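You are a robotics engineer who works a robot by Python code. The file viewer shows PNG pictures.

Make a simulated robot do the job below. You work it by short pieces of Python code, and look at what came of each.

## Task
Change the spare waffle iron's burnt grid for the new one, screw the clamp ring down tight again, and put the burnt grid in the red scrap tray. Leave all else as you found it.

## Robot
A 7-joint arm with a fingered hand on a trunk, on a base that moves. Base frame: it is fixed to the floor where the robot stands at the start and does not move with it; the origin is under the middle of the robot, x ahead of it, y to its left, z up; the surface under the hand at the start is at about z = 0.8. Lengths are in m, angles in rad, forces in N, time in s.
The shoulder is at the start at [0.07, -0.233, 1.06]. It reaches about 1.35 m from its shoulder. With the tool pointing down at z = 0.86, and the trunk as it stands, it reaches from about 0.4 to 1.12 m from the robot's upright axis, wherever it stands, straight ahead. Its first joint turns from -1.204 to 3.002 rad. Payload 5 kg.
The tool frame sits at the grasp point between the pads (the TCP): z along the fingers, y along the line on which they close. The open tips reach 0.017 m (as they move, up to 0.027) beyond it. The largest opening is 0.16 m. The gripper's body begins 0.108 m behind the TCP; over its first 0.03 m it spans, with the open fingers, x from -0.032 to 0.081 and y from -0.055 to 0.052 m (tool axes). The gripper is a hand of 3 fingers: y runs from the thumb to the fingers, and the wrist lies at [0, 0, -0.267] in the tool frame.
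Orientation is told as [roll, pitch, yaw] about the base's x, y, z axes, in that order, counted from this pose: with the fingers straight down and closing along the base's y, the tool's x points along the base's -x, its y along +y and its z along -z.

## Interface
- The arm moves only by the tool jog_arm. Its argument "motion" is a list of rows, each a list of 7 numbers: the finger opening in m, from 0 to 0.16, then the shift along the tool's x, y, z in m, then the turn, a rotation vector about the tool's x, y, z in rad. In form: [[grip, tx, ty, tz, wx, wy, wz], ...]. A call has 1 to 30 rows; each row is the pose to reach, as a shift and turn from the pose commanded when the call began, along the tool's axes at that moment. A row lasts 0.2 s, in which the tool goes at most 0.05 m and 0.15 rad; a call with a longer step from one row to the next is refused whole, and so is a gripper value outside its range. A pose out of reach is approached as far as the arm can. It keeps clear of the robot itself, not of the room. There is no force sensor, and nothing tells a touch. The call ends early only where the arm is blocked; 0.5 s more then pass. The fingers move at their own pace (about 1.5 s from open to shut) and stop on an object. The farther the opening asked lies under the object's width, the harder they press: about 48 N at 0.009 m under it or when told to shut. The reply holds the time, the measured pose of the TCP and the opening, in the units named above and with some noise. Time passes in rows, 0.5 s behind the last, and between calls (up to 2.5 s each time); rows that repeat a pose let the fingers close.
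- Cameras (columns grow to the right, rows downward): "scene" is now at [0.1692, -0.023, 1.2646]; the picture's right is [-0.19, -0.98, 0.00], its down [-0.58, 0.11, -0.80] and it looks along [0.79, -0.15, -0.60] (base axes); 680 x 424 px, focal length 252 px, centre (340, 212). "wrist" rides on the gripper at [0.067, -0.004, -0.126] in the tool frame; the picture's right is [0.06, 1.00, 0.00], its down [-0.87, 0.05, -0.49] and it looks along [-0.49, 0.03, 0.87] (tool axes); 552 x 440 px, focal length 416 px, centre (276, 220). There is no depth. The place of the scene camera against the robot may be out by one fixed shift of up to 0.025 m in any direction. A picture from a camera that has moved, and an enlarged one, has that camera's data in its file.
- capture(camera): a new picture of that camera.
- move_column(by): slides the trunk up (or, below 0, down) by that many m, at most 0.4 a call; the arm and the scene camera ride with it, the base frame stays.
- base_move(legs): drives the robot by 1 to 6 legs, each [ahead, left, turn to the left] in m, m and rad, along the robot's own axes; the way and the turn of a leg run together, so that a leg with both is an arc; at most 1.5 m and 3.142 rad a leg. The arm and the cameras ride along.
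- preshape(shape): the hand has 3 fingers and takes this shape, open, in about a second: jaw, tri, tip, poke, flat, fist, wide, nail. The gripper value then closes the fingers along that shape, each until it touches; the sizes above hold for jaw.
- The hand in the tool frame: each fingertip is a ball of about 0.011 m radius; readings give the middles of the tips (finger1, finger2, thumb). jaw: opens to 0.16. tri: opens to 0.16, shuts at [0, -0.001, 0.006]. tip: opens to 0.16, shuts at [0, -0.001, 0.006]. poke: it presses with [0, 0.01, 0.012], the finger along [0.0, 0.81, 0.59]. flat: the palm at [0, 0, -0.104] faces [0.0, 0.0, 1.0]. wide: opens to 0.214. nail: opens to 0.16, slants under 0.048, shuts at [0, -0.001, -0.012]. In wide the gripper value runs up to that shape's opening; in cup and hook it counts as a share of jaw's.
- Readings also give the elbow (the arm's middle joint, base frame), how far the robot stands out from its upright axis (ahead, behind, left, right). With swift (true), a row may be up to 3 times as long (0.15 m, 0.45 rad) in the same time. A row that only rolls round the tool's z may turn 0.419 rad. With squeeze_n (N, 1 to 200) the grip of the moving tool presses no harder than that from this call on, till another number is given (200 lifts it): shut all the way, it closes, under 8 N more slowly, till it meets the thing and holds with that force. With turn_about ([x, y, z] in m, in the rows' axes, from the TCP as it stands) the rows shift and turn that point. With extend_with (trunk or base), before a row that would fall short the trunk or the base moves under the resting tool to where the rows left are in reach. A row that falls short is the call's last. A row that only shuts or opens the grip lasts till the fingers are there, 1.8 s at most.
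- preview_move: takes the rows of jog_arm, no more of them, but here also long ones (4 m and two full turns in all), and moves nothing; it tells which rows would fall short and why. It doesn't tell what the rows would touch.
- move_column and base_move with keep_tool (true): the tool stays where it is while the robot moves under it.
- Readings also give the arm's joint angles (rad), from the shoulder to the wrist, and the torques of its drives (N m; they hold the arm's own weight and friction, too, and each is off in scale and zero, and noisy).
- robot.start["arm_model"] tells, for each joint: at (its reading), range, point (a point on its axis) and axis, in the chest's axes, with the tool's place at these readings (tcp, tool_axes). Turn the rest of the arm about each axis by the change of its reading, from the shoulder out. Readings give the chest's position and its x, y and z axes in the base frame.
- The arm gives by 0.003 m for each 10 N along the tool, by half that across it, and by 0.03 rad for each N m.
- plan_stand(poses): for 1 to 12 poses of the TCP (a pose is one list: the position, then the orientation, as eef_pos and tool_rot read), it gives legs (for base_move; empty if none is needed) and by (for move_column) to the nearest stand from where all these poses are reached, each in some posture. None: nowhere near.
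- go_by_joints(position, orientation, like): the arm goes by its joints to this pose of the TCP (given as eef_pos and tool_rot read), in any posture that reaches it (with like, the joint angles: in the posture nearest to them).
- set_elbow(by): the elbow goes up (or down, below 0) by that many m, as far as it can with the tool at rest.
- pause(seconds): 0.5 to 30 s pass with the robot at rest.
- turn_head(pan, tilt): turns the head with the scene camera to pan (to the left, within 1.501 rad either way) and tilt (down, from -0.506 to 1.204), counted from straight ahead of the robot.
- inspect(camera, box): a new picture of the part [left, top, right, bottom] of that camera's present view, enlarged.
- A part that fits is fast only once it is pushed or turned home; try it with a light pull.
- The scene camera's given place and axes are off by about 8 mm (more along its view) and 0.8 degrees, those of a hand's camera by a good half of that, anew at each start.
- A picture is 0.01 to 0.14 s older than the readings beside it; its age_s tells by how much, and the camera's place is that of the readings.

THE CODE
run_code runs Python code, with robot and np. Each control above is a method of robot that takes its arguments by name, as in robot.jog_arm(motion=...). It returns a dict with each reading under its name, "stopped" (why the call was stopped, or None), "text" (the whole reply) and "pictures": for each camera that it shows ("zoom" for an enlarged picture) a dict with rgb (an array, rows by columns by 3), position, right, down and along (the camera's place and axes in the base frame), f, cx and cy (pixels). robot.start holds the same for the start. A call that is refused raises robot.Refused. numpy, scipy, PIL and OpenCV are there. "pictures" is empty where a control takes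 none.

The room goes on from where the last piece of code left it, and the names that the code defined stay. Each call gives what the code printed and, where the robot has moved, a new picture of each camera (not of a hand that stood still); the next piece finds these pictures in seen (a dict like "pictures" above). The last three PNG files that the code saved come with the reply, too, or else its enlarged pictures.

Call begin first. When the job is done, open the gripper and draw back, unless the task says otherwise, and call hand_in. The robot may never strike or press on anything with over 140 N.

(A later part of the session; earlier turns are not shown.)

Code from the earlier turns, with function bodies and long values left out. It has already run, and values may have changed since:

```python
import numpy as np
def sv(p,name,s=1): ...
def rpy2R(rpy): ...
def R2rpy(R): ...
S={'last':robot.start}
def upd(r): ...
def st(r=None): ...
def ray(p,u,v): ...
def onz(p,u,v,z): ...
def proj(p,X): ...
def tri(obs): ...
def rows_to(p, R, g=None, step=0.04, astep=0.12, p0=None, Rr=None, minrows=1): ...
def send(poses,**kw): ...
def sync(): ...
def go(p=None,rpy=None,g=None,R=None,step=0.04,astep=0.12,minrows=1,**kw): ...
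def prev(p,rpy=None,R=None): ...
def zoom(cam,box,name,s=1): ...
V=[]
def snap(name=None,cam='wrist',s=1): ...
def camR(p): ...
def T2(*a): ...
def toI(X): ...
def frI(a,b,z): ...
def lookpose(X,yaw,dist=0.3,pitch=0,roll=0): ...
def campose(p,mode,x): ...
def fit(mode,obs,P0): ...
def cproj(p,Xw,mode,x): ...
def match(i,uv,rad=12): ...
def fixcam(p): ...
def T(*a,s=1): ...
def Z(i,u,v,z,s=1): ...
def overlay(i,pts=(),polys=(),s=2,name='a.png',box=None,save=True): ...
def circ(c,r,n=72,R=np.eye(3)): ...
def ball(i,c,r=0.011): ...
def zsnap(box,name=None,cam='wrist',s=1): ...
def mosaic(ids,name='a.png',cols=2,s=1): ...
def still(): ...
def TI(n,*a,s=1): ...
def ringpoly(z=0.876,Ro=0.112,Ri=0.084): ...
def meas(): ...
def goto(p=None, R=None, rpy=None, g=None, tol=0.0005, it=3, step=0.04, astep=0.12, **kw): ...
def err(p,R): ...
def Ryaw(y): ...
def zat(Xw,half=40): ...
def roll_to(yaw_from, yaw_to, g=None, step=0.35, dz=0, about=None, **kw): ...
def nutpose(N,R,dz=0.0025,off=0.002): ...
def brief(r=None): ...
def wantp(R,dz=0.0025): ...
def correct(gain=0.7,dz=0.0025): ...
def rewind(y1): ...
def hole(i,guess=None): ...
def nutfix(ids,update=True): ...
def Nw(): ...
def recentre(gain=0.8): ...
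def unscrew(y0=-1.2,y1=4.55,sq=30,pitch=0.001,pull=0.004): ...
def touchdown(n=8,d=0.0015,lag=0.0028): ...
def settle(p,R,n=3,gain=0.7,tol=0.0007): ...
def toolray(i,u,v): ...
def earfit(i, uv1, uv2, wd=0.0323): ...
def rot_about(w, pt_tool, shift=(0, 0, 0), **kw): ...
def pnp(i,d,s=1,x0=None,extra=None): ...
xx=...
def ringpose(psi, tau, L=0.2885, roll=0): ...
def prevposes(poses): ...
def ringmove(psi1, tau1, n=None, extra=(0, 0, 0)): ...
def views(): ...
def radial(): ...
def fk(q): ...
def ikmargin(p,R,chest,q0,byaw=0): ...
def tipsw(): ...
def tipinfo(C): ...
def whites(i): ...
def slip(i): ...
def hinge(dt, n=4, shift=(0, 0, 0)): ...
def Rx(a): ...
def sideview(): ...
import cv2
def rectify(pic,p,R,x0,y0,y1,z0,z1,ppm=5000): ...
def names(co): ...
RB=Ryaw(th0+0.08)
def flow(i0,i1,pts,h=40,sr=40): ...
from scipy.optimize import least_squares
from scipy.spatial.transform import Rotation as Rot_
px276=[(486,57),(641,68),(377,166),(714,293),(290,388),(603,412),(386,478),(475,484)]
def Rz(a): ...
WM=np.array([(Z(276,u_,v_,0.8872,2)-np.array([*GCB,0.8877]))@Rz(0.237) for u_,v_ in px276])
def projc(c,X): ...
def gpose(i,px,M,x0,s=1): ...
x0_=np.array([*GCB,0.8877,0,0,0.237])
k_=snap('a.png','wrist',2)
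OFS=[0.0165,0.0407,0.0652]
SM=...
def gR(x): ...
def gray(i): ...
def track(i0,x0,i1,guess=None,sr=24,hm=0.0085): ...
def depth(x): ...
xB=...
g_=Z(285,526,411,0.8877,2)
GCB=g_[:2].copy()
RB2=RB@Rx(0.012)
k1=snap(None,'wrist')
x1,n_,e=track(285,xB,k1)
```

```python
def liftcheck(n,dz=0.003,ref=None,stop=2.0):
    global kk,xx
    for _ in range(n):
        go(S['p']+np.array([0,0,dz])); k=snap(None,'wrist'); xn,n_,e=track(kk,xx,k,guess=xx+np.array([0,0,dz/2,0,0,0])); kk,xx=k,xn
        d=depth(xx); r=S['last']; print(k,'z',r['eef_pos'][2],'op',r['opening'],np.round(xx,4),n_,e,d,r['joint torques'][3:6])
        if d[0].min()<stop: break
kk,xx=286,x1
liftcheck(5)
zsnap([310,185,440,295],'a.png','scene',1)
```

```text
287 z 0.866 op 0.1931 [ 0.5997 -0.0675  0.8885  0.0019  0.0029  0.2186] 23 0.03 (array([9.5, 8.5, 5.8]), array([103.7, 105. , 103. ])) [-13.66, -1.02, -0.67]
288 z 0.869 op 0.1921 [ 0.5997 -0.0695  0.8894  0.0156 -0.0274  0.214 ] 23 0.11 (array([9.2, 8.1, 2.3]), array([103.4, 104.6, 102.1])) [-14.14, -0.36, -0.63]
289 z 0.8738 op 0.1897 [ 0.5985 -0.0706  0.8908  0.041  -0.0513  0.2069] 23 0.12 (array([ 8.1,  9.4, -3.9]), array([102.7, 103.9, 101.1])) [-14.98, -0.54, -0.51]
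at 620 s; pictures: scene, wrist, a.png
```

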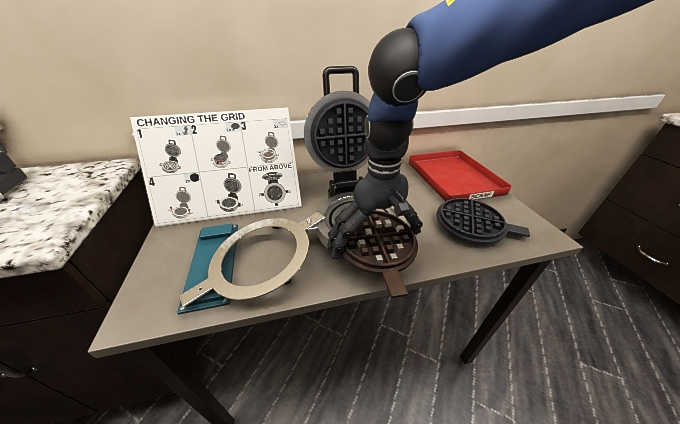

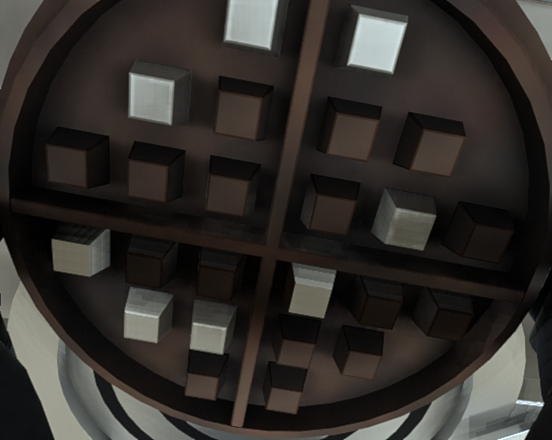

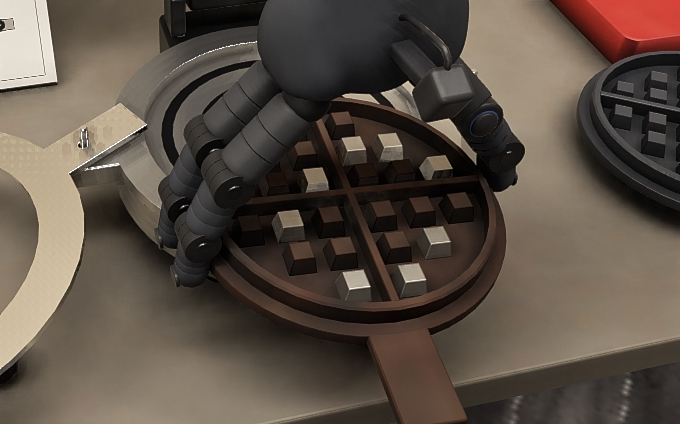

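```python
go(S['p']+np.array([0,0,-0.002]),g=0.196,minrows=2); brief()
go(g=0.214,minrows=3,squeeze_n=200); brief()
k=snap(None,'wrist'); xx,n_,e=track(kk,xx,k,guess=np.array([*xx[:2],0.8877,0,0,xx[5]])); kk=k; print(k,np.round(xx,4),n_,e,toI(xx[:3]))
goto(np.array([*xx[:2],0.8615]),RB,it=3,g=0.214,step=0.012); brief(); print(depth(xx))
def gstate(tag=''):
    global kk,xx
    k=snap(None,'wrist'); xx,n_,e=track(kk,xx,k); kk=k; r=S['last']
    print(tag,k,'z',r['eef_pos'][2],'op',r['opening'],np.round(xx,4),n_,e,depth(xx),[t[1] for t in r['fingertips']],r['joint torques'][3:6])
for g_,sq in [(0.205,200),(0.2,200),(0.0,5),(0.0,15),(0.0,45),(0.0,200)]:
    go(g=g_,minrows=4,squeeze_n=sq); gstate((g_,sq))
print(S['last']['text'])
```

```text
t 620.6 pos [0.598, -0.0678, 0.8718] rot [-0.019, -0.003, 0.321] op 0.1939 q7 1.368 tq [28.9, -7.0, 15.2, -12.35, -0.09, -0.51, 0.01] 
t 621.7 pos [0.5979, -0.0674, 0.8719] rot [-0.014, -0.003, 0.321] op 0.2119 q7 1.367 tq [28.45, -7.36, 14.37, -12.98, -0.37, -0.57, -0.18] 
291 [ 0.5983 -0.0691  0.8877  0.0022  0.0011  0.2133] 23 0.14 [-0.09687577 -0.00778344  0.88774106]
t 623.3 pos [0.5983, -0.0681, 0.8613] rot [-0.004, -0.005, 0.321] op 0.2121 q7 1.365 tq [28.0, -7.02, 14.04, -12.22, -0.18, -0.75, -0.11] 
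(array([ 3.8,  3.3, -1.2]), array([118.8, 120.6, 118.4]))
(0.205, 200) 292 z 0.8611 op 0.2063 [ 5.990e-01 -6.910e-02  8.883e-01  1.500e-03  8.000e-04  2.126e-01] 22 0.15 (array([6.9, 6.3, 3.3]), array([116. , 115.7, 113.4])) [0.1138, 0.1135, -0.1146] [-12.74, -0.25, -0.63]
(0.2, 200) 293 z 0.8612 op 0.1996 [ 0.599  -0.069   0.8884  0.0016  0.0009  0.2126] 23 0.01 (array([9.4, 8.2, 5.2]), array([113.7, 112.9, 111.2])) [0.1115, 0.1108, -0.1124] [-12.08, -0.21, -0.7]
(0.0, 5) 294 z 0.8624 op 0.1915 [ 0.5992 -0.0688  0.8888  0.0013 -0.0009  0.2099] 23 0.03 (array([12.8, 11.4,  9.3]), array([106.6, 107. , 106.1])) [0.1045, 0.1049, -0.1071] [-11.98, 0.1, -0.66]
(0.0, 15) 295 z 0.8629 op 0.1908 [ 5.993e-01 -6.880e-02  8.888e-01  1.800e-03 -4.000e-04  2.100e-01] 23 0.02 (array([12. , 11.8,  9.6]), array([104.7, 106.7, 104.9])) [0.1028, 0.1047, -0.1058] [-11.59, 0.21, -0.42]
(0.0, 45) 296 z 0.8633 op 0.1892 [ 5.981e-01 -6.940e-02  8.887e-01 -4.000e-04  1.900e-03  2.119e-01] 23 0.03 (array([13.2, 12. ,  8.8]), array([102.5, 104.2, 102.9])) [0.1007, 0.1024, -0.1036] [-10.53, 0.63, -0.54]
(0.0, 200) 297 z 0.8634 op 0.1887 [ 0.5981 -0.0694  0.8887  0.0009  0.0031  0.2109] 23 0.02 (array([13.3, 12. ,  9.3]), array([102.5, 103.5, 103. ])) [0.1007, 0.1018, -0.1037] [-9.52, 0.76, -0.35]
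time: 630.5
eef_pos: [0.5981, -0.0687, 0.8634]
tool_rot: [-0.007, -0.006, 0.319]
opening: 0.1887
shape: wide
fingertips: [[0.0153, 0.1007, -0.0009], [-0.0145, 0.1018, -0.0019], [-0.0004, -0.1037, -0.003]]
joint angles: [2.239, 0.433, -2.133, 2.197, -1.031, 0.335, 1.365]
joint torques: [26.35, -8.41, 13.42, -9.52, 0.76, -0.35, -0.03]
elbow: [0.494, -0.4383, 1.4181]
joints allow a turn about the tool's z of: [1.571, -4.363]
trunk travel left (down, up): [-0.498, 0.442]
robot x, y, heading: [0.0022, -0.0039, -0.001]
stands out: [0.649, 0.28, 0.28, 0.537]
chest position: [0.004, -0.0037, 1.108]
chest axes: [[1.0, 0.0, -0.0038], [0.0, 1.0, 0.0029], [0.0038, -0.0029, 1.0]]
head pan, tilt: [0.002, 0.648]
at 631 s; pictures: scene, wrist
```

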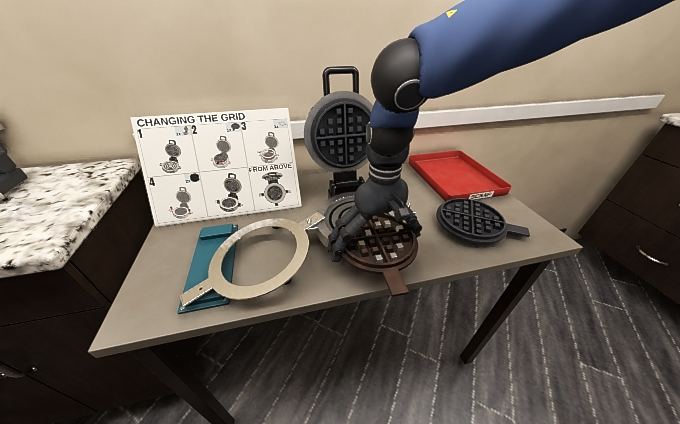

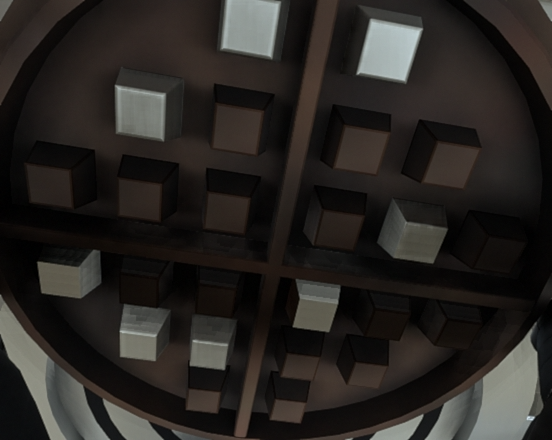

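```python
liftcheck(6)
print(S['last']['fingertips'])
zsnap([310,185,440,295],'a.png','scene',1)
```

```text
298 z 0.8636 op 0.1884 [ 5.979e-01 -6.940e-02  8.887e-01  5.000e-04  2.800e-03  2.132e-01] 23 0.02 (array([13. , 11.7,  7.6]), array([102.6, 103.7, 104.6])) [-11.26, 0.97, -0.39]
299 z 0.8649 op 0.1862 [ 0.5992 -0.0692  0.8885  0.0141 -0.0102  0.2109] 23 0.07 (array([12.7, 11.8,  6.7]), array([102.6, 103.8, 102.8])) [-13.5, -0.03, -0.38]
300 z 0.8691 op 0.1829 [ 0.5981 -0.0703  0.8906  0.0341 -0.0282  0.2053] 23 0.12 (array([12.5, 13.3,  2.7]), array([102.7, 103.9, 101.9])) [-12.79, 0.43, -0.22]
301 z 0.8724 op 0.1796 [ 0.5976 -0.0705  0.8918  0.0522 -0.0436  0.2044] 23 0.1 (array([13.6, 12.7, -1.3]), array([102.5, 103.4, 101.1])) [-12.34, -0.6, -0.41]
[[0.0144, 0.0996, 0.0006], [-0.0148, 0.1, -0.0015], [-0.0006, -0.1037, -0.0026]]
at 633 s; pictures: scene, wrist, a.png
```

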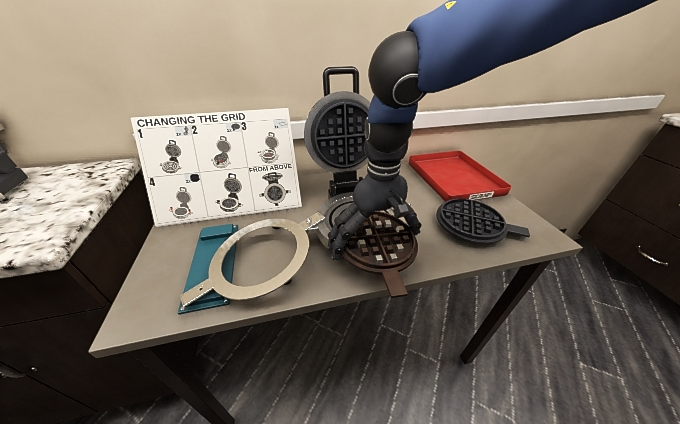

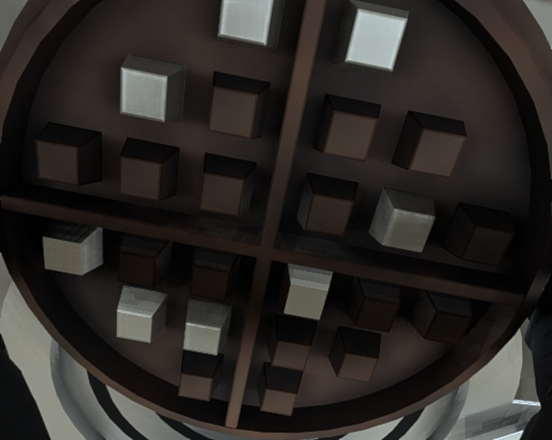

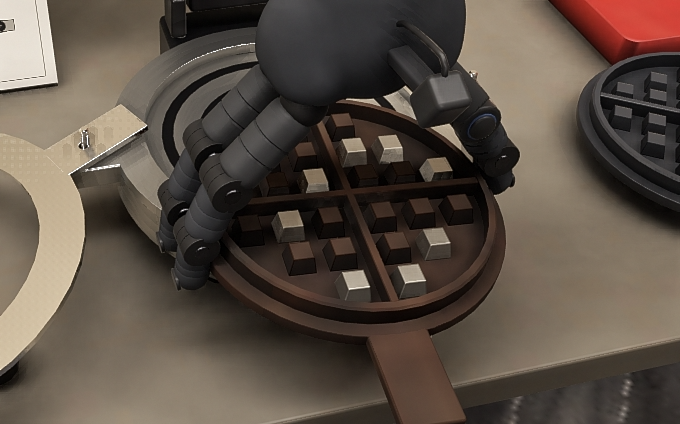

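```python
go(S['p']+np.array([0,0,-0.004]),g=0.196,minrows=2); brief()
go(g=0.214,minrows=3); brief()
k=snap(None,'wrist'); xx,n_,e=track(kk,xx,k,guess=np.array([*xx[:2],0.8877,0,0,xx[5]])); kk=k; print(k,np.round(xx,4),n_,e,toI(xx[:3]))
go(S['p']+np.array([0,0,0.07]),R=RB)
upd(robot.preshape(shape='jaw')); S['g']=0.16
tabc=xx[:3]+Rz(xx[5])@np.array([-0.1185,0,-0.016])
goto(np.array([*tabc[:2],0.93]),Ryaw(xx[5]),it=2,g=0.06); brief(); print(S['last']['fingertips'])
ka=snap('a.png','wrist',2)
goto(np.array([*tabc[:2],0.93]),Ryaw(xx[5]+1.4),it=2); brief()
kb=snap('b.png','wrist',2); print(ka,kb)
```

```text
t 633.7 pos [0.5986, -0.0686, 0.8674] rot [0.001, -0.007, 0.32] op 0.1994 q7 1.365 tq [26.97, -7.44, 14.59, -13.29, -0.16, -0.6, -0.11] 
t 634.7 pos [0.5986, -0.0683, 0.8674] rot [0.003, -0.007, 0.322] op 0.2139 q7 1.365 tq [28.01, -7.46, 15.41, -12.6, -0.28, -0.59, -0.05] 
303 [ 0.5982 -0.0711  0.8879  0.0013  0.0018  0.2092] 23 0.21 [-0.09735842 -0.00968133  0.88793144]
t 638.9 pos [0.4815, -0.0948, 0.9303] rot [0.002, 0.006, 0.21] op 0.0657 q7 1.653 tq [22.19, -10.33, 11.68, -15.58, -0.38, -0.82, -0.09] 
[[0.0155, 0.0409, 0.006], [-0.0154, 0.0413, 0.0055], [-0.0004, -0.0485, 0.0049]]
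t 642.4 pos [0.4824, -0.0956, 0.9307] rot [-0.001, 0.002, 1.608] op 0.0599 q7 0.257 tq [21.84, -9.21, 11.53, -15.45, -0.32, -0.53, -0.02] 
304 305
at 642 s; pictures: scene, wrist, a.png, b.png
```

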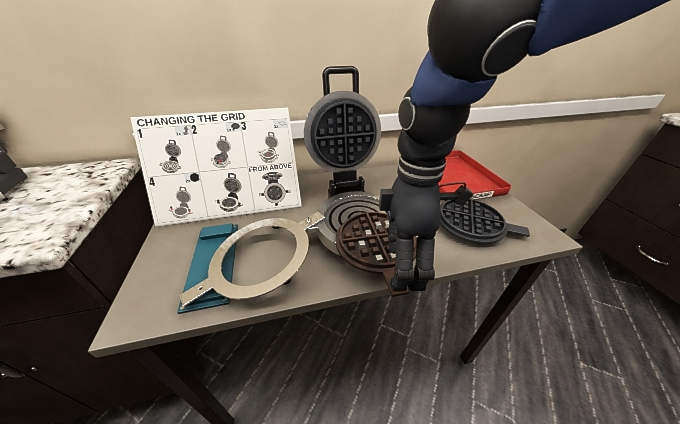

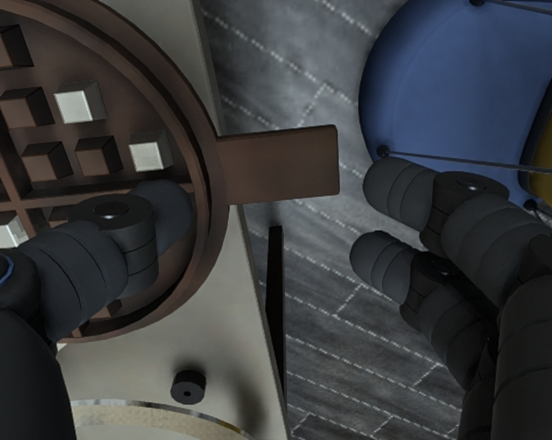

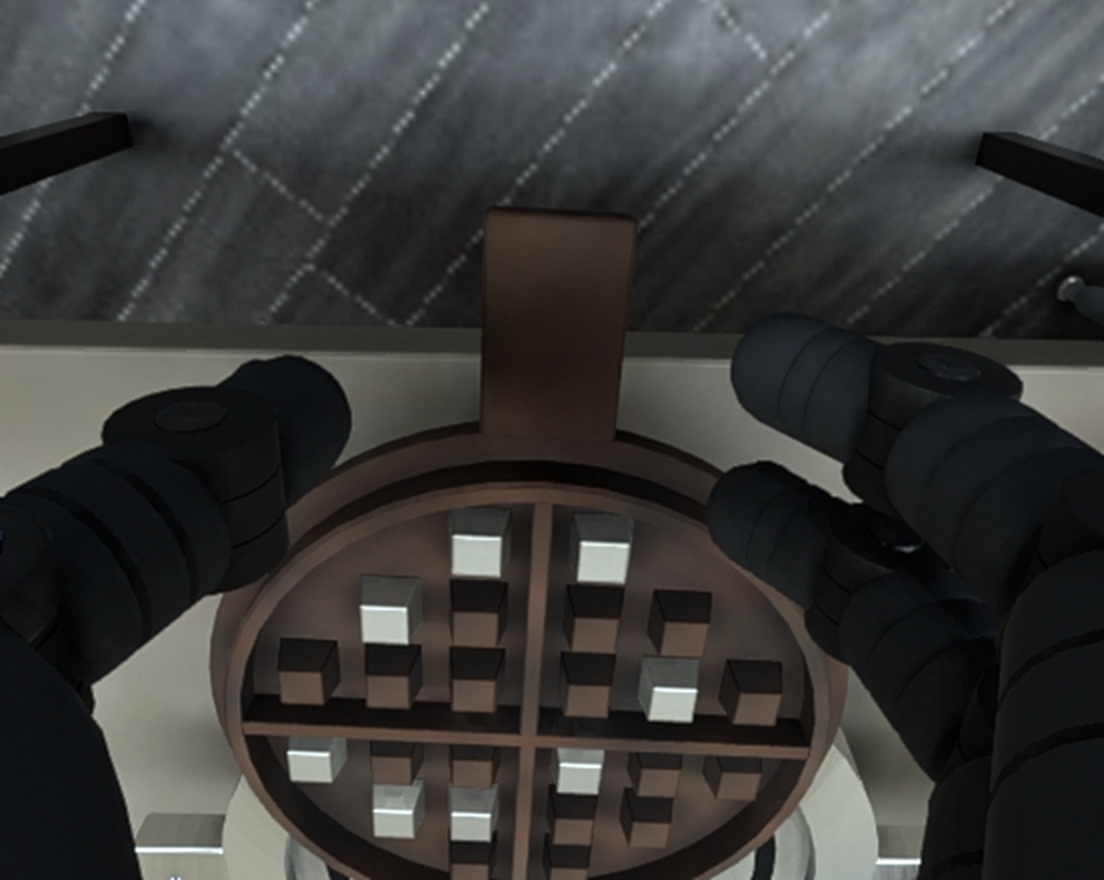

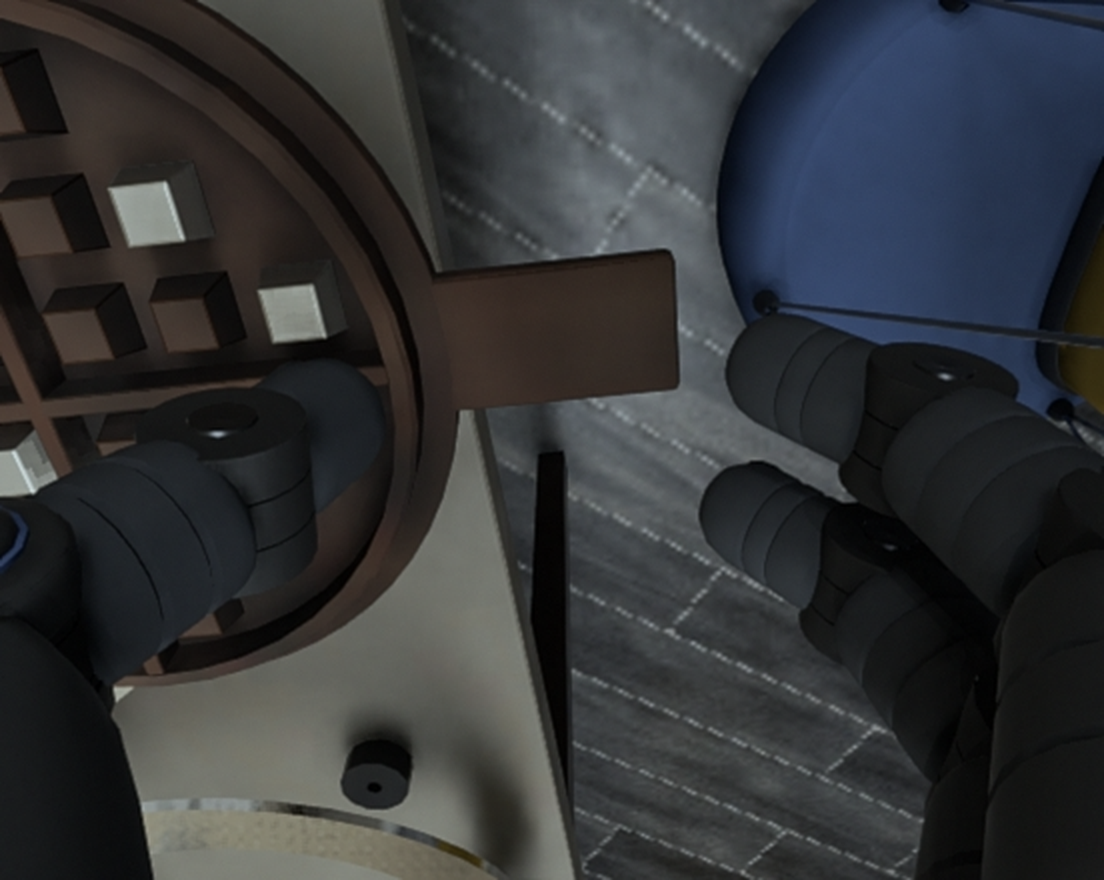

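```python
TC=np.array([TI(n_,(304,*a_),(305,*b_),s=2) for n_,a_,b_ in [('farR',(486,216),(673,259)),('farL',(636,223),(679,388)),('rootR',(482,432),(435,279)),('rootL',(614,440),(460,409))]])
print(np.round((TC-xx[:3])@Rz(xx[5]),4))
d_=(TC[2]+TC[3]-TC[0]-TC[1])/2; print(np.arctan2(d_[1],d_[0]),np.linalg.norm(d_))
x304,n_,e=track(kk,xx,304); print(np.round(x304,4),n_,e)
```

```text
farR [ 0.4571 -0.117   0.8741] I: [-0.2454 -0.0198  0.8741] 0.6
farL [ 0.45   -0.0842  0.8724] I: [-0.2443  0.0138  0.8724] 0.9
rootR [ 0.5117 -0.1056  0.8711] I: [-0.1897 -0.022   0.8711] 1.3
rootL [ 0.5043 -0.0724  0.8721] I: [-0.1888  0.012   0.8721] 1.3
[[-0.1476 -0.0156 -0.0138]
 [-0.1477  0.018  -0.0155]
 [-0.0918 -0.0158 -0.0168]
 [-0.0922  0.0182 -0.0158]]
0.20990151343828342 0.05569636433376955
[ 0.5983 -0.07    0.8879 -0.001   0.0092  0.2077] 17 0.24
at 642 s; pictures: none, as the robot has not moved
```

```python
for px in [(486,216),(636,223),(482,432),(614,440)]: print(np.round((Z(304,*px,0.8753,2)-x304[:3])@Rz(x304[5]),4))
kk,xx=304,x304.copy(); xx[3:5]=0; xx[2]=0.8877
def Ry(a): c,s=np.cos(a),np.sin(a); return np.array([[c,0,s],[0,1,0],[-s,0,c]])
def tabpose(x,pitch,rmid=0.121,dz=0.0,yoff=0.0038):
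    """hand pose for the 3-point jaw grip; pitch>0 puts the finger nearer to the disc lower"""
    G=gR(x); R_=G@Ry(pitch)@Ryaw(0)
    mid=x[:3]+G@np.array([-rmid,0.0003,-0.0166+dz])
    return mid-R_@np.array([0,-yoff,0.0055]),R_
def tipsG(x): 
    L=(tipsw()-x[:3])@gR(x); L[:,2]+=0.0166; return np.round(L*1000,1).tolist()
pT,RT=tabpose(xx,0.36); print(pT,R2rpy(RT))
goto(pT+np.array([0,0,0.03]),RT,it=2,g=0.052); brief(); print(S['last']['fingertips'])
goto(pT,RT,it=3,g=0.052,step=0.01); brief(); 
k=snap('a.png','wrist',2); x_,n_,e=track(kk,xx,k); print(k,np.round(x_,4),n_,e); print(tipsG(xx),tipsG(x_))
zsnap([360,250,440,310],'b.png','scene',1)
```

```text
[-0.1479 -0.0165 -0.0126]
[-0.1484  0.0168 -0.0126]
[-0.0938 -0.0163 -0.0126]
[-0.0936  0.0172 -0.0126]
[ 0.4809679  -0.09055247  0.87624743] [0.         0.36       0.20773869]
t 645.8 pos [0.4803, -0.0907, 0.9044] rot [0.002, 0.357, 0.208] op 0.0503 q7 1.506 tq [27.03, -6.83, 14.66, -13.59, -0.57, -0.32, -0.06] 
[[0.0149, 0.0355, 0.0065], [-0.0149, 0.0373, 0.0064], [-0.0003, -0.0382, 0.0054]]
t 647.6 pos [0.4787, -0.0906, 0.8753] rot [-0.003, 0.359, 0.216] op 0.0503 q7 1.508 tq [28.41, -7.0, 14.0, -11.8, -0.52, -0.26, 0.0] 
306 [ 5.983e-01 -7.130e-02  8.904e-01  2.400e-03  2.000e-04  2.037e-01] 2 0.0
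[[-137.9, 39.9, 3.2], [-109.9, 41.9, -7.1], [-122.6, -33.7, -0.9]] [[-137.7, 40.5, 0.4], [-109.8, 42.7, -9.9], [-122.1, -33.0, -3.5]]
at 648 s; pictures: scene, wrist, a.png, b.png
```

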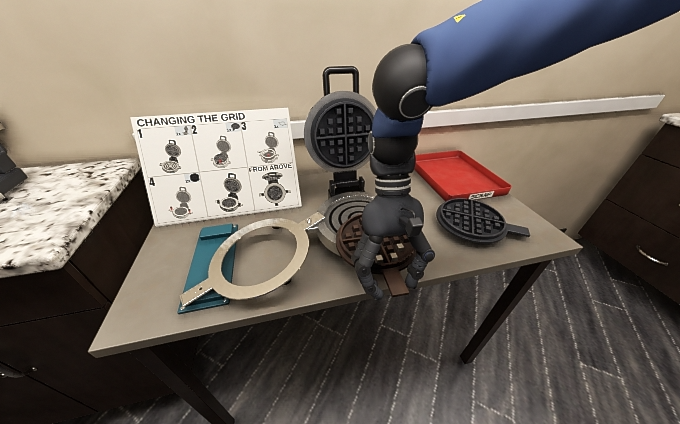

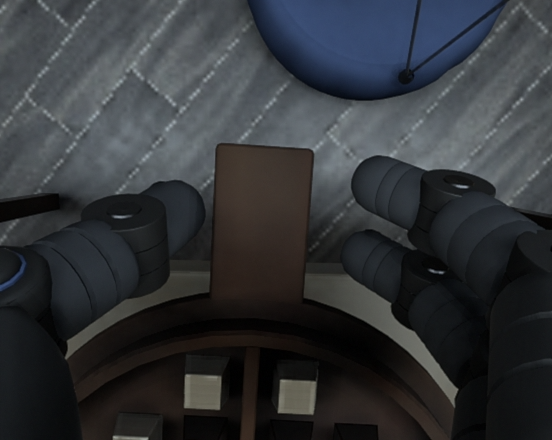

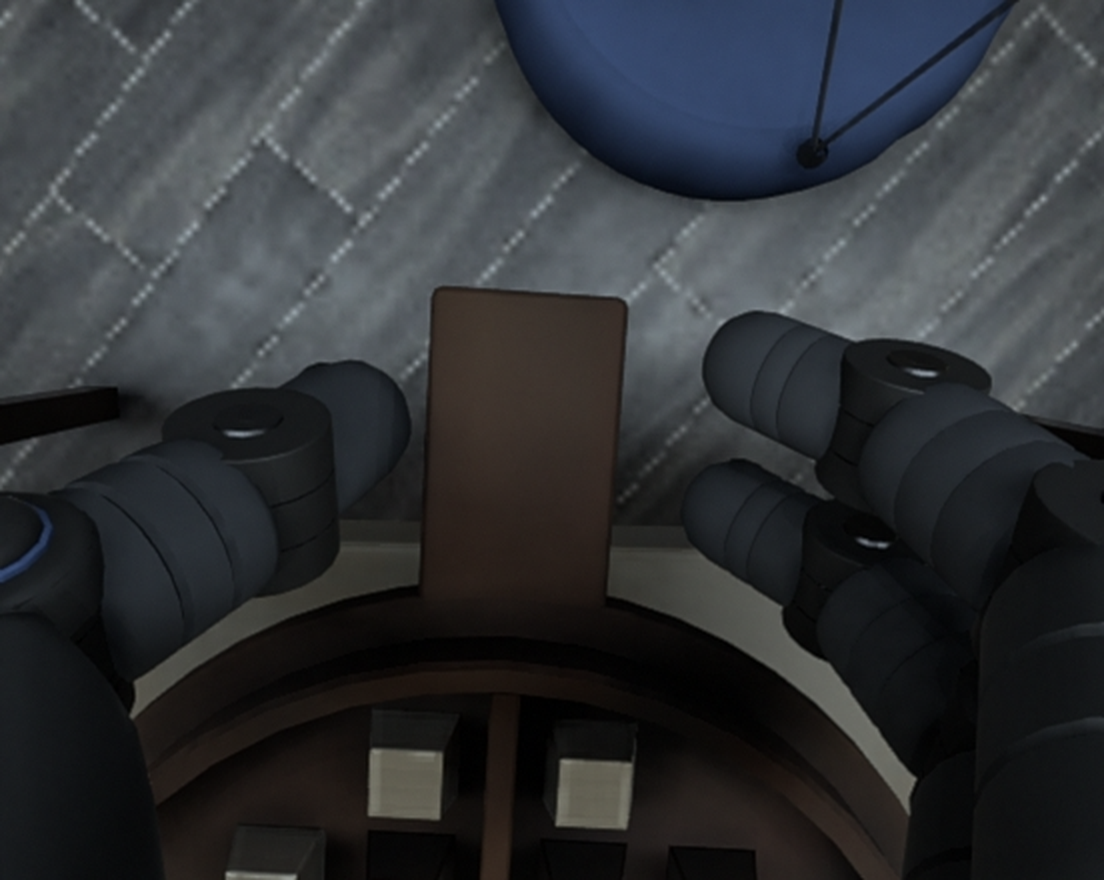

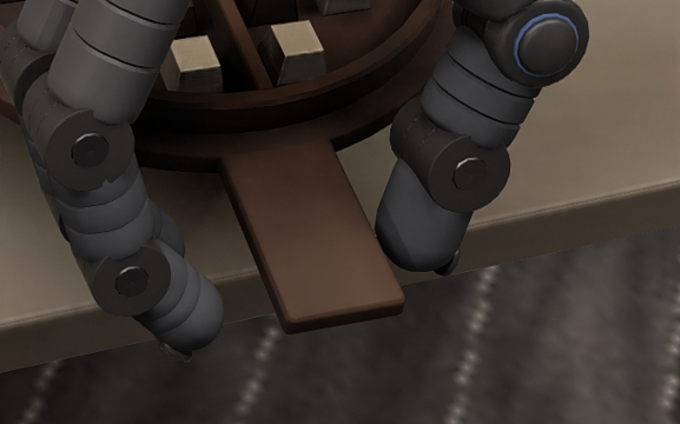

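```python
TM=np.array([[-0.1481,-0.0166,-0.0124],[-0.1481,0.0168,-0.0124],[-0.0937,-0.0166,-0.0124],[-0.0937,0.0168,-0.0124],[-0.0655,-0.0165,-0.0005],[-0.0655,0.0165,-0.0005]])
x_,e=gpose(306,[(433,287),(628,298),(420,590),(607,600),(404,785),(591,797)],TM,xx,s=2); print(np.round(x_,4),e,tipsG(x_))
def gpose_level(i,px,M,x0,s=1):
    c=fixcam(V[i]); px=np.array(px,float)/s
    mk=lambda y:np.array([y[0],y[1],y[2],0,0,y[3]])
    r=least_squares(lambda y:(projc(c,y[:3]+M@Rz(y[3]).T)-px).ravel(),x0[[0,1,2,5]]); return mk(r.x),np.sqrt(np.mean(r.fun**2))
x_,e=gpose_level(306,[(433,287),(628,298),(420,590),(607,600),(404,785),(591,797)],TM,xx,s=2); print(np.round(x_,4),e,tipsG(x_))
```

```text
[ 0.5961 -0.0712  0.8976  0.0434 -0.0479  0.2141] 1.9064706357385874 [[-136.1, 40.7, -1.9], [-108.7, 42.1, -13.7], [-121.5, -33.1, -3.6]]
[ 0.597  -0.0713  0.8931  0.      0.      0.2071] 2.0216011424176616 [[-136.3, 40.8, -2.1], [-108.4, 42.9, -12.5], [-121.0, -32.8, -6.2]]
at 648 s; pictures: none, as the robot has not moved
```

```python
def balls(i,tips,rad=(0.010,0.010,0.0115)):
    c=fixcam(V[i]); out=[]
    for X,r_ in zip(tips,rad):
        d=X-c['position']; d/=np.linalg.norm(d); e1=np.cross(d,[0,0,1.]); e1/=np.linalg.norm(e1); e2=np.cross(d,e1)
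        out.append(circ(X,r_,R=np.array([e1,e2,d]).T))
    return out
def tabpoly(x): 
    P_=np.array([[-0.0937,-0.0166,-0.0124],[-0.1481,-0.0166,-0.0124],[-0.1481,0.0168,-0.0124],[-0.0937,0.0168,-0.0124]]); return x[:3]+P_@gR(x).T
def gridpolys(x):
    G=gR(x); o=[tabpoly(x),circ(x[:3]+G@np.array([0,0,-0.0124]),0.0955,R=G),circ(x[:3],0.088,R=G),circ(x[:3],0.083,R=G)]
    sq=np.array([[-1,-1,0],[1,-1,0],[1,1,0],[-1,1,0],[-1,-1,0]])*0.0065
    return o+[x[:3]+(m+sq)@G.T for m in SM]
overlay(306,polys=balls(306,tipsw())+gridpolys(xx),s=3,name='a.png',box=[60,120,500,440])
overlay(304,polys=gridpolys(xx),s=3,name='b.png',box=[80,80,470,440])
```

```text
at 648 s; pictures: a.png, b.png
```

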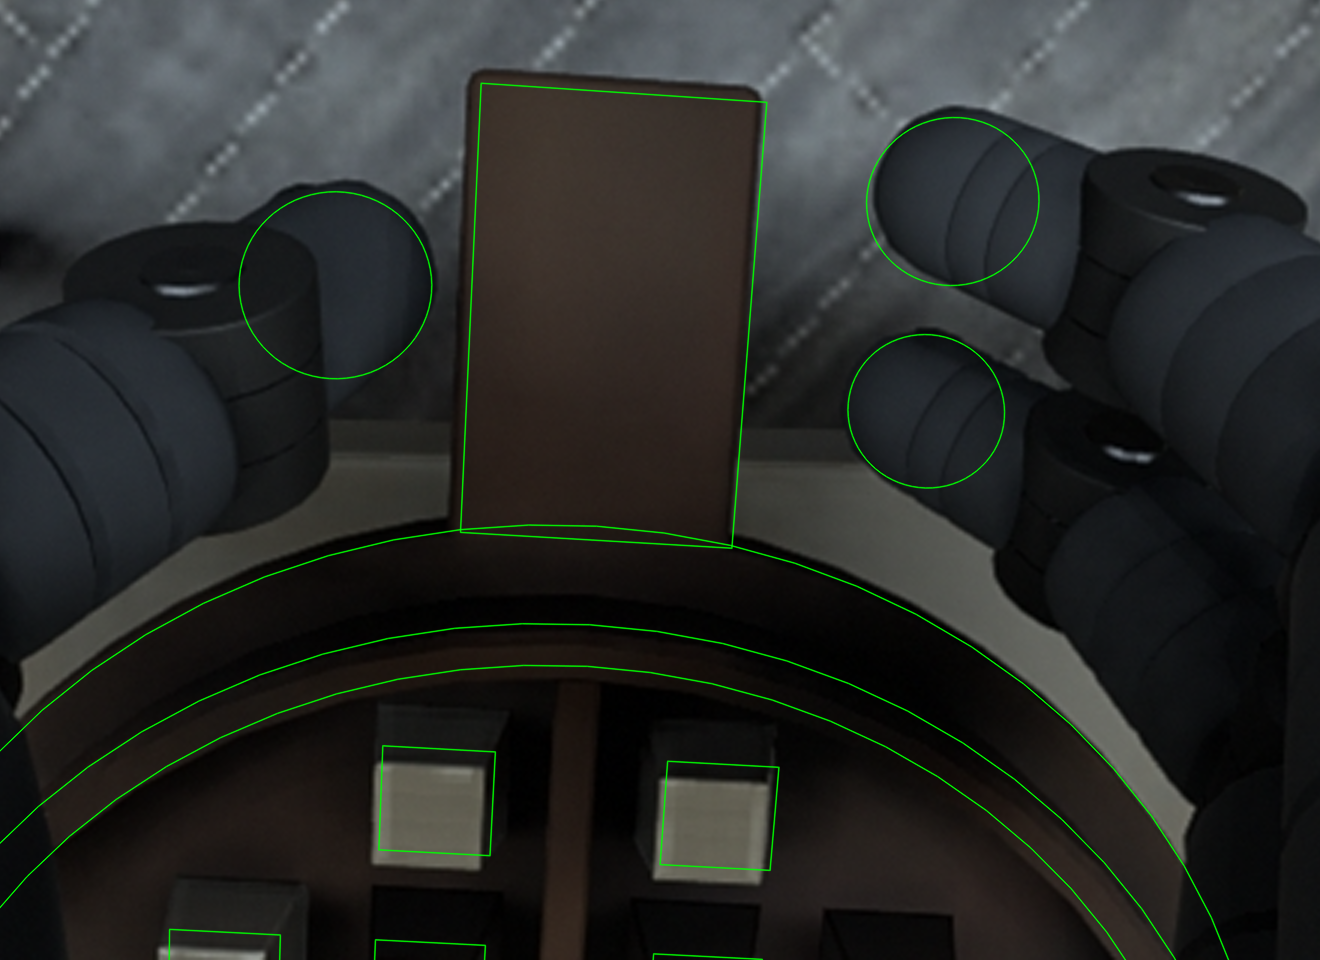

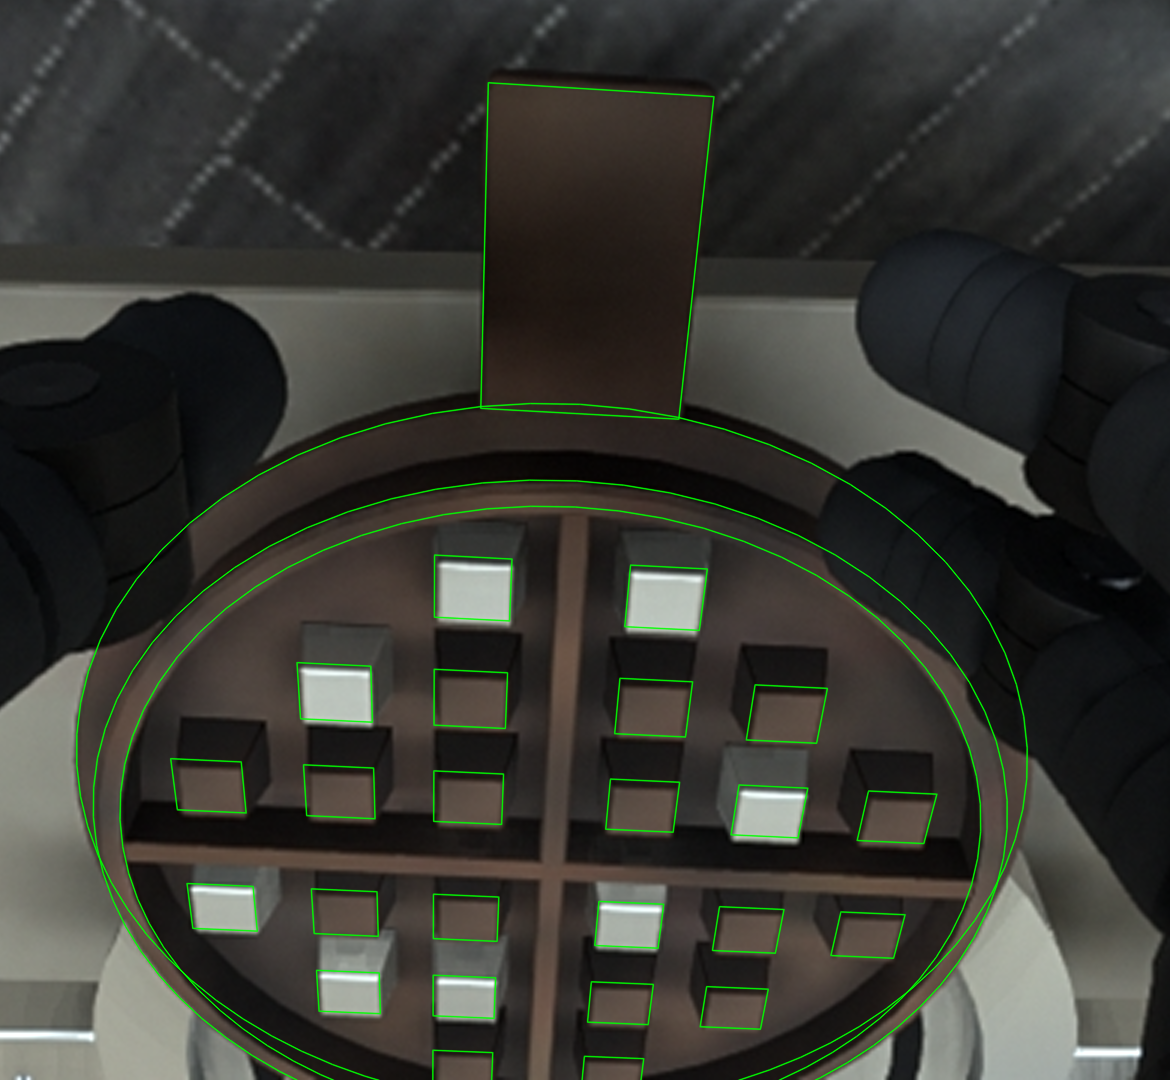

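```python
pT,RT=tabpose(xx,0.36,rmid=0.120,dz=0.001)
settle(pT,RT,n=3); brief(); print(tipsG(xx))
go(g=0.040,minrows=2); brief(); print(tipsG(xx))
go(g=0.0,minrows=4,squeeze_n=200); brief(); print(tipsG(xx),S['last']['fingertips'])
ka=snap(None,'wrist')
go(S['p']+np.array([0,0,0.010]),step=0.003); brief(); print(S['last']['fingertips'])
kb=snap(None,'wrist'); mosaic([ka,kb],'a.png'); print(ka,kb)
zsnap([320,195,450,305],'b.png','scene',1)
```

```text
t 650.1 pos [0.4811, -0.0909, 0.8755] rot [-0.001, 0.359, 0.207] op 0.0503 q7 1.51 tq [28.33, -7.31, 14.23, -12.1, -0.51, -0.25, -0.02] 
[[-135.2, 39.2, 3.5], [-107.3, 41.0, -6.9], [-120.6, -34.5, -0.7]]
t 651.2 pos [0.4812, -0.0908, 0.8754] rot [-0.001, 0.361, 0.207] op 0.0392 q7 1.51 tq [27.85, -7.08, 14.23, -11.42, -0.6, -0.23, -0.05] 
[[-134.4, 35.3, 3.8], [-107.2, 35.0, -7.5], [-120.7, -28.1, -0.1]]
t 653.1 pos [0.4819, -0.0906, 0.8771] rot [-0.008, 0.369, 0.199] op 0.0281 q7 1.511 tq [28.17, -6.96, 16.09, -12.5, 0.23, -0.18, -0.35] 
[[-134.0, 30.2, 5.3], [-105.9, 25.4, -5.1], [-120.1, -19.7, 2.4]] [[0.0147, 0.0263, 0.0062], [-0.0152, 0.0217, 0.0058], [0.0003, -0.0235, 0.0042]]
t 654.5 pos [0.4814, -0.0884, 0.8881] rot [-0.002, 0.37, 0.208] op 0.0279 q7 1.503 tq [29.66, -7.8, 16.7, -12.84, 0.31, -0.16, -0.18] 
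[[0.0147, 0.0263, 0.0062], [-0.0152, 0.0217, 0.0058], [0.0003, -0.0235, 0.0042]]
308 309
at 654 s; pictures: scene, wrist, a.png, b.png
```

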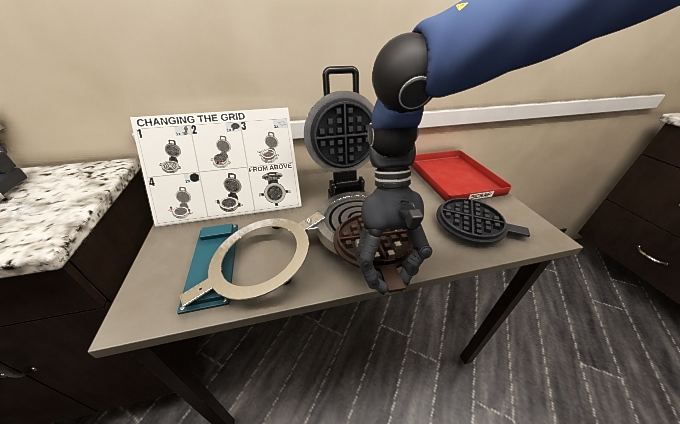

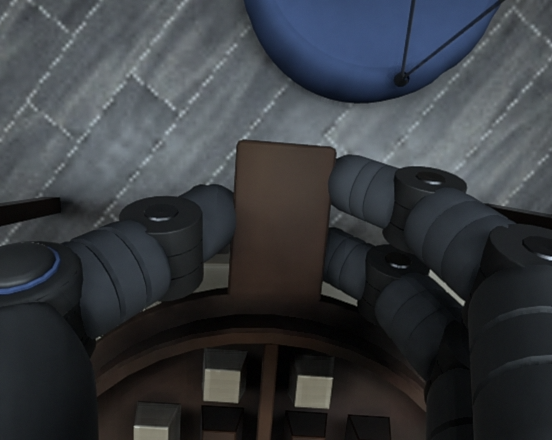

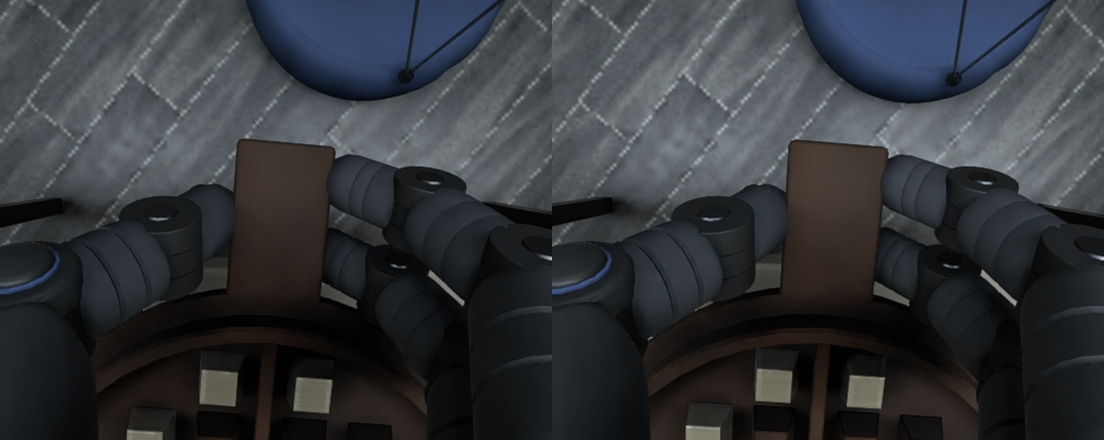

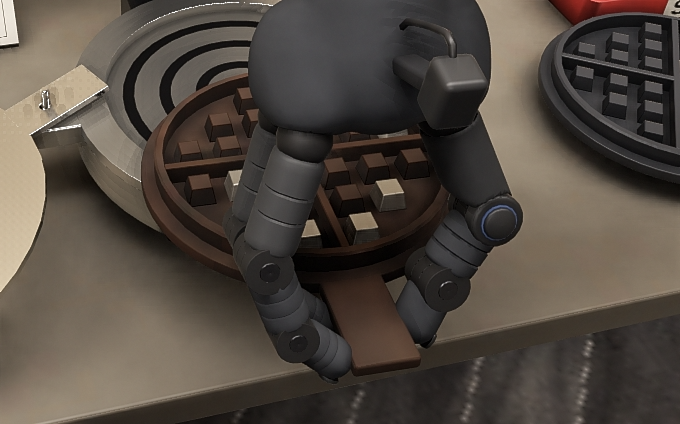

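```python
go(S['p']+np.array([0,0,0.012]),step=0.003); brief(); print(S['last']['fingertips'])
kc=snap(None,'wrist'); mosaic([308,kc],'a.png'); print(kc, flow(308,kc,[(219,385),(313,392),(240,150),(325,155),(150,410)],h=22,sr=25))
zsnap([320,195,450,305],'b.png','scene',1)
```

```text
t 656.5 pos [0.4824, -0.0893, 0.8996] rot [-0.004, 0.363, 0.207] op 0.028 q7 1.497 tq [29.31, -7.2, 16.64, -14.14, -0.04, -0.28, -0.09] 
[[0.0147, 0.0263, 0.0062], [-0.0149, 0.0222, 0.0062], [-0.0001, -0.023, 0.0036]]
311 [(7, -6, 0.9), (2, -8, 0.89), (-2, 2, 0.96), (1, 1, 0.97), (15, -10, 0.9)]
at 657 s; pictures: scene, wrist, a.png, b.png
```

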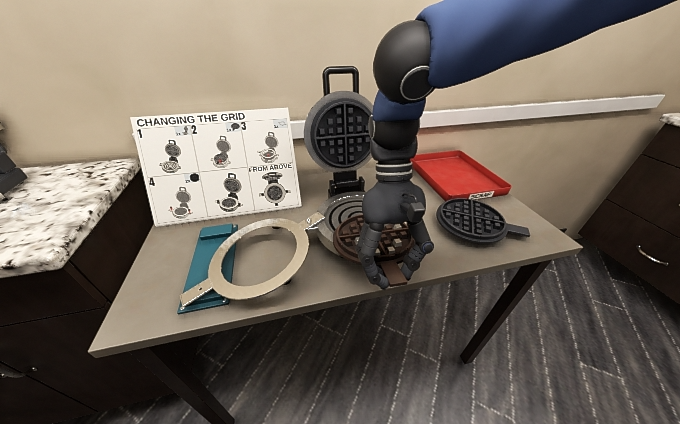

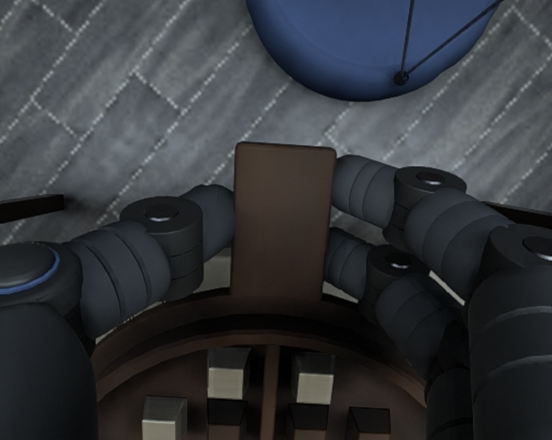

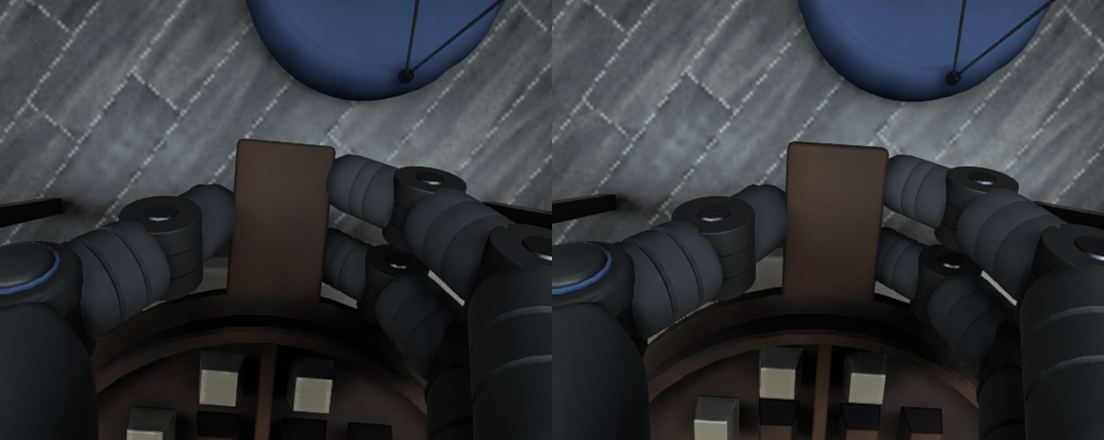

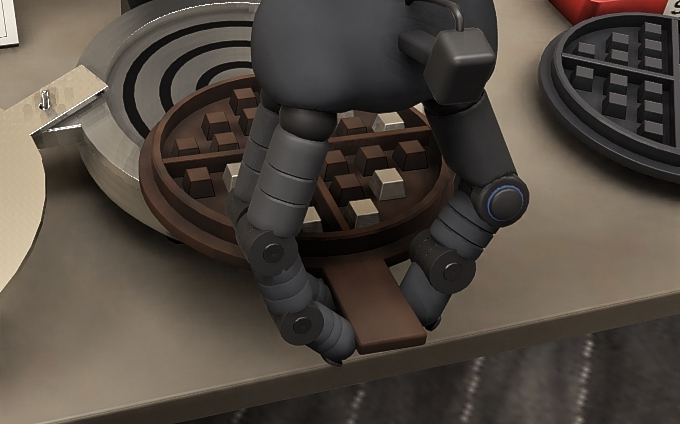

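```python
go(S['p']+np.array([0,0,-0.0215]),step=0.004); brief()
go(g=0.055,minrows=3); brief()
go(S['p']+np.array([0,0,0.06])); 
goto(np.array([0.47,-0.09,0.97]),Ryaw(0.21),it=1); brief()
ids=[]
for sh in ['tri','tip']:
    upd(robot.preshape(shape=sh)); S['g']=0.16; print(sh,S['last']['opening'],S['last']['fingertips'])
    go(g=0.034,minrows=6); print(sh,S['last']['opening'],S['last']['fingertips'])
    ids.append(snap(None,'wrist')); ids.append(zsnap([340,175,440,255],None,'scene',1))
    go(g=0.06,minrows=3); print(sh,S['last']['opening'],S['last']['fingertips'])
mosaic([ids[0],ids[2]],'a.png'); mosaic([ids[1],ids[3]],'b.png')
```

```text
t 658.2 pos [0.4808, -0.0908, 0.8778] rot [-0.001, 0.356, 0.208] op 0.0284 q7 1.506 tq [28.65, -6.53, 16.06, -12.73, 0.02, -0.38, -0.14] 
t 659.7 pos [0.4808, -0.0905, 0.8775] rot [0.002, 0.365, 0.209] op 0.0552 q7 1.501 tq [26.85, -6.82, 14.28, -11.44, -0.44, -0.19, 0.0] 
t 662.6 pos [0.4698, -0.0891, 0.9695] rot [-0.001, -0.001, 0.208] op 0.0552 q7 1.679 tq [21.85, -9.19, 11.32, -17.39, -0.53, -0.71, 0.05] 
tri 0.159 [[0.0146, 0.0891, 0.0063], [-0.015, 0.0894, 0.0068], [0.0002, -0.0901, 0.006]]
tri 0.0344 [[0.0147, 0.0266, 0.0064], [-0.0147, 0.0277, 0.0066], [0.0004, -0.0293, 0.0045]]
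tri 0.0595 [[0.0152, 0.0412, 0.0052], [-0.015, 0.0398, 0.0055], [0.0, -0.0421, 0.0048]]
tip 0.1592 [[0.0154, 0.089, 0.0072], [-0.0143, 0.0892, 0.0066], [0.0002, -0.0896, 0.0056]]
tip 0.0338 [[0.0149, 0.0265, 0.0062], [-0.0142, 0.0271, 0.0065], [0.0, -0.0283, 0.0051]]
tip 0.0598 [[0.0149, 0.0397, 0.0059], [-0.0153, 0.04, 0.0055], [0.0003, -0.0419, 0.0049]]
at 674 s; pictures: scene, wrist, a.png, b.png
```

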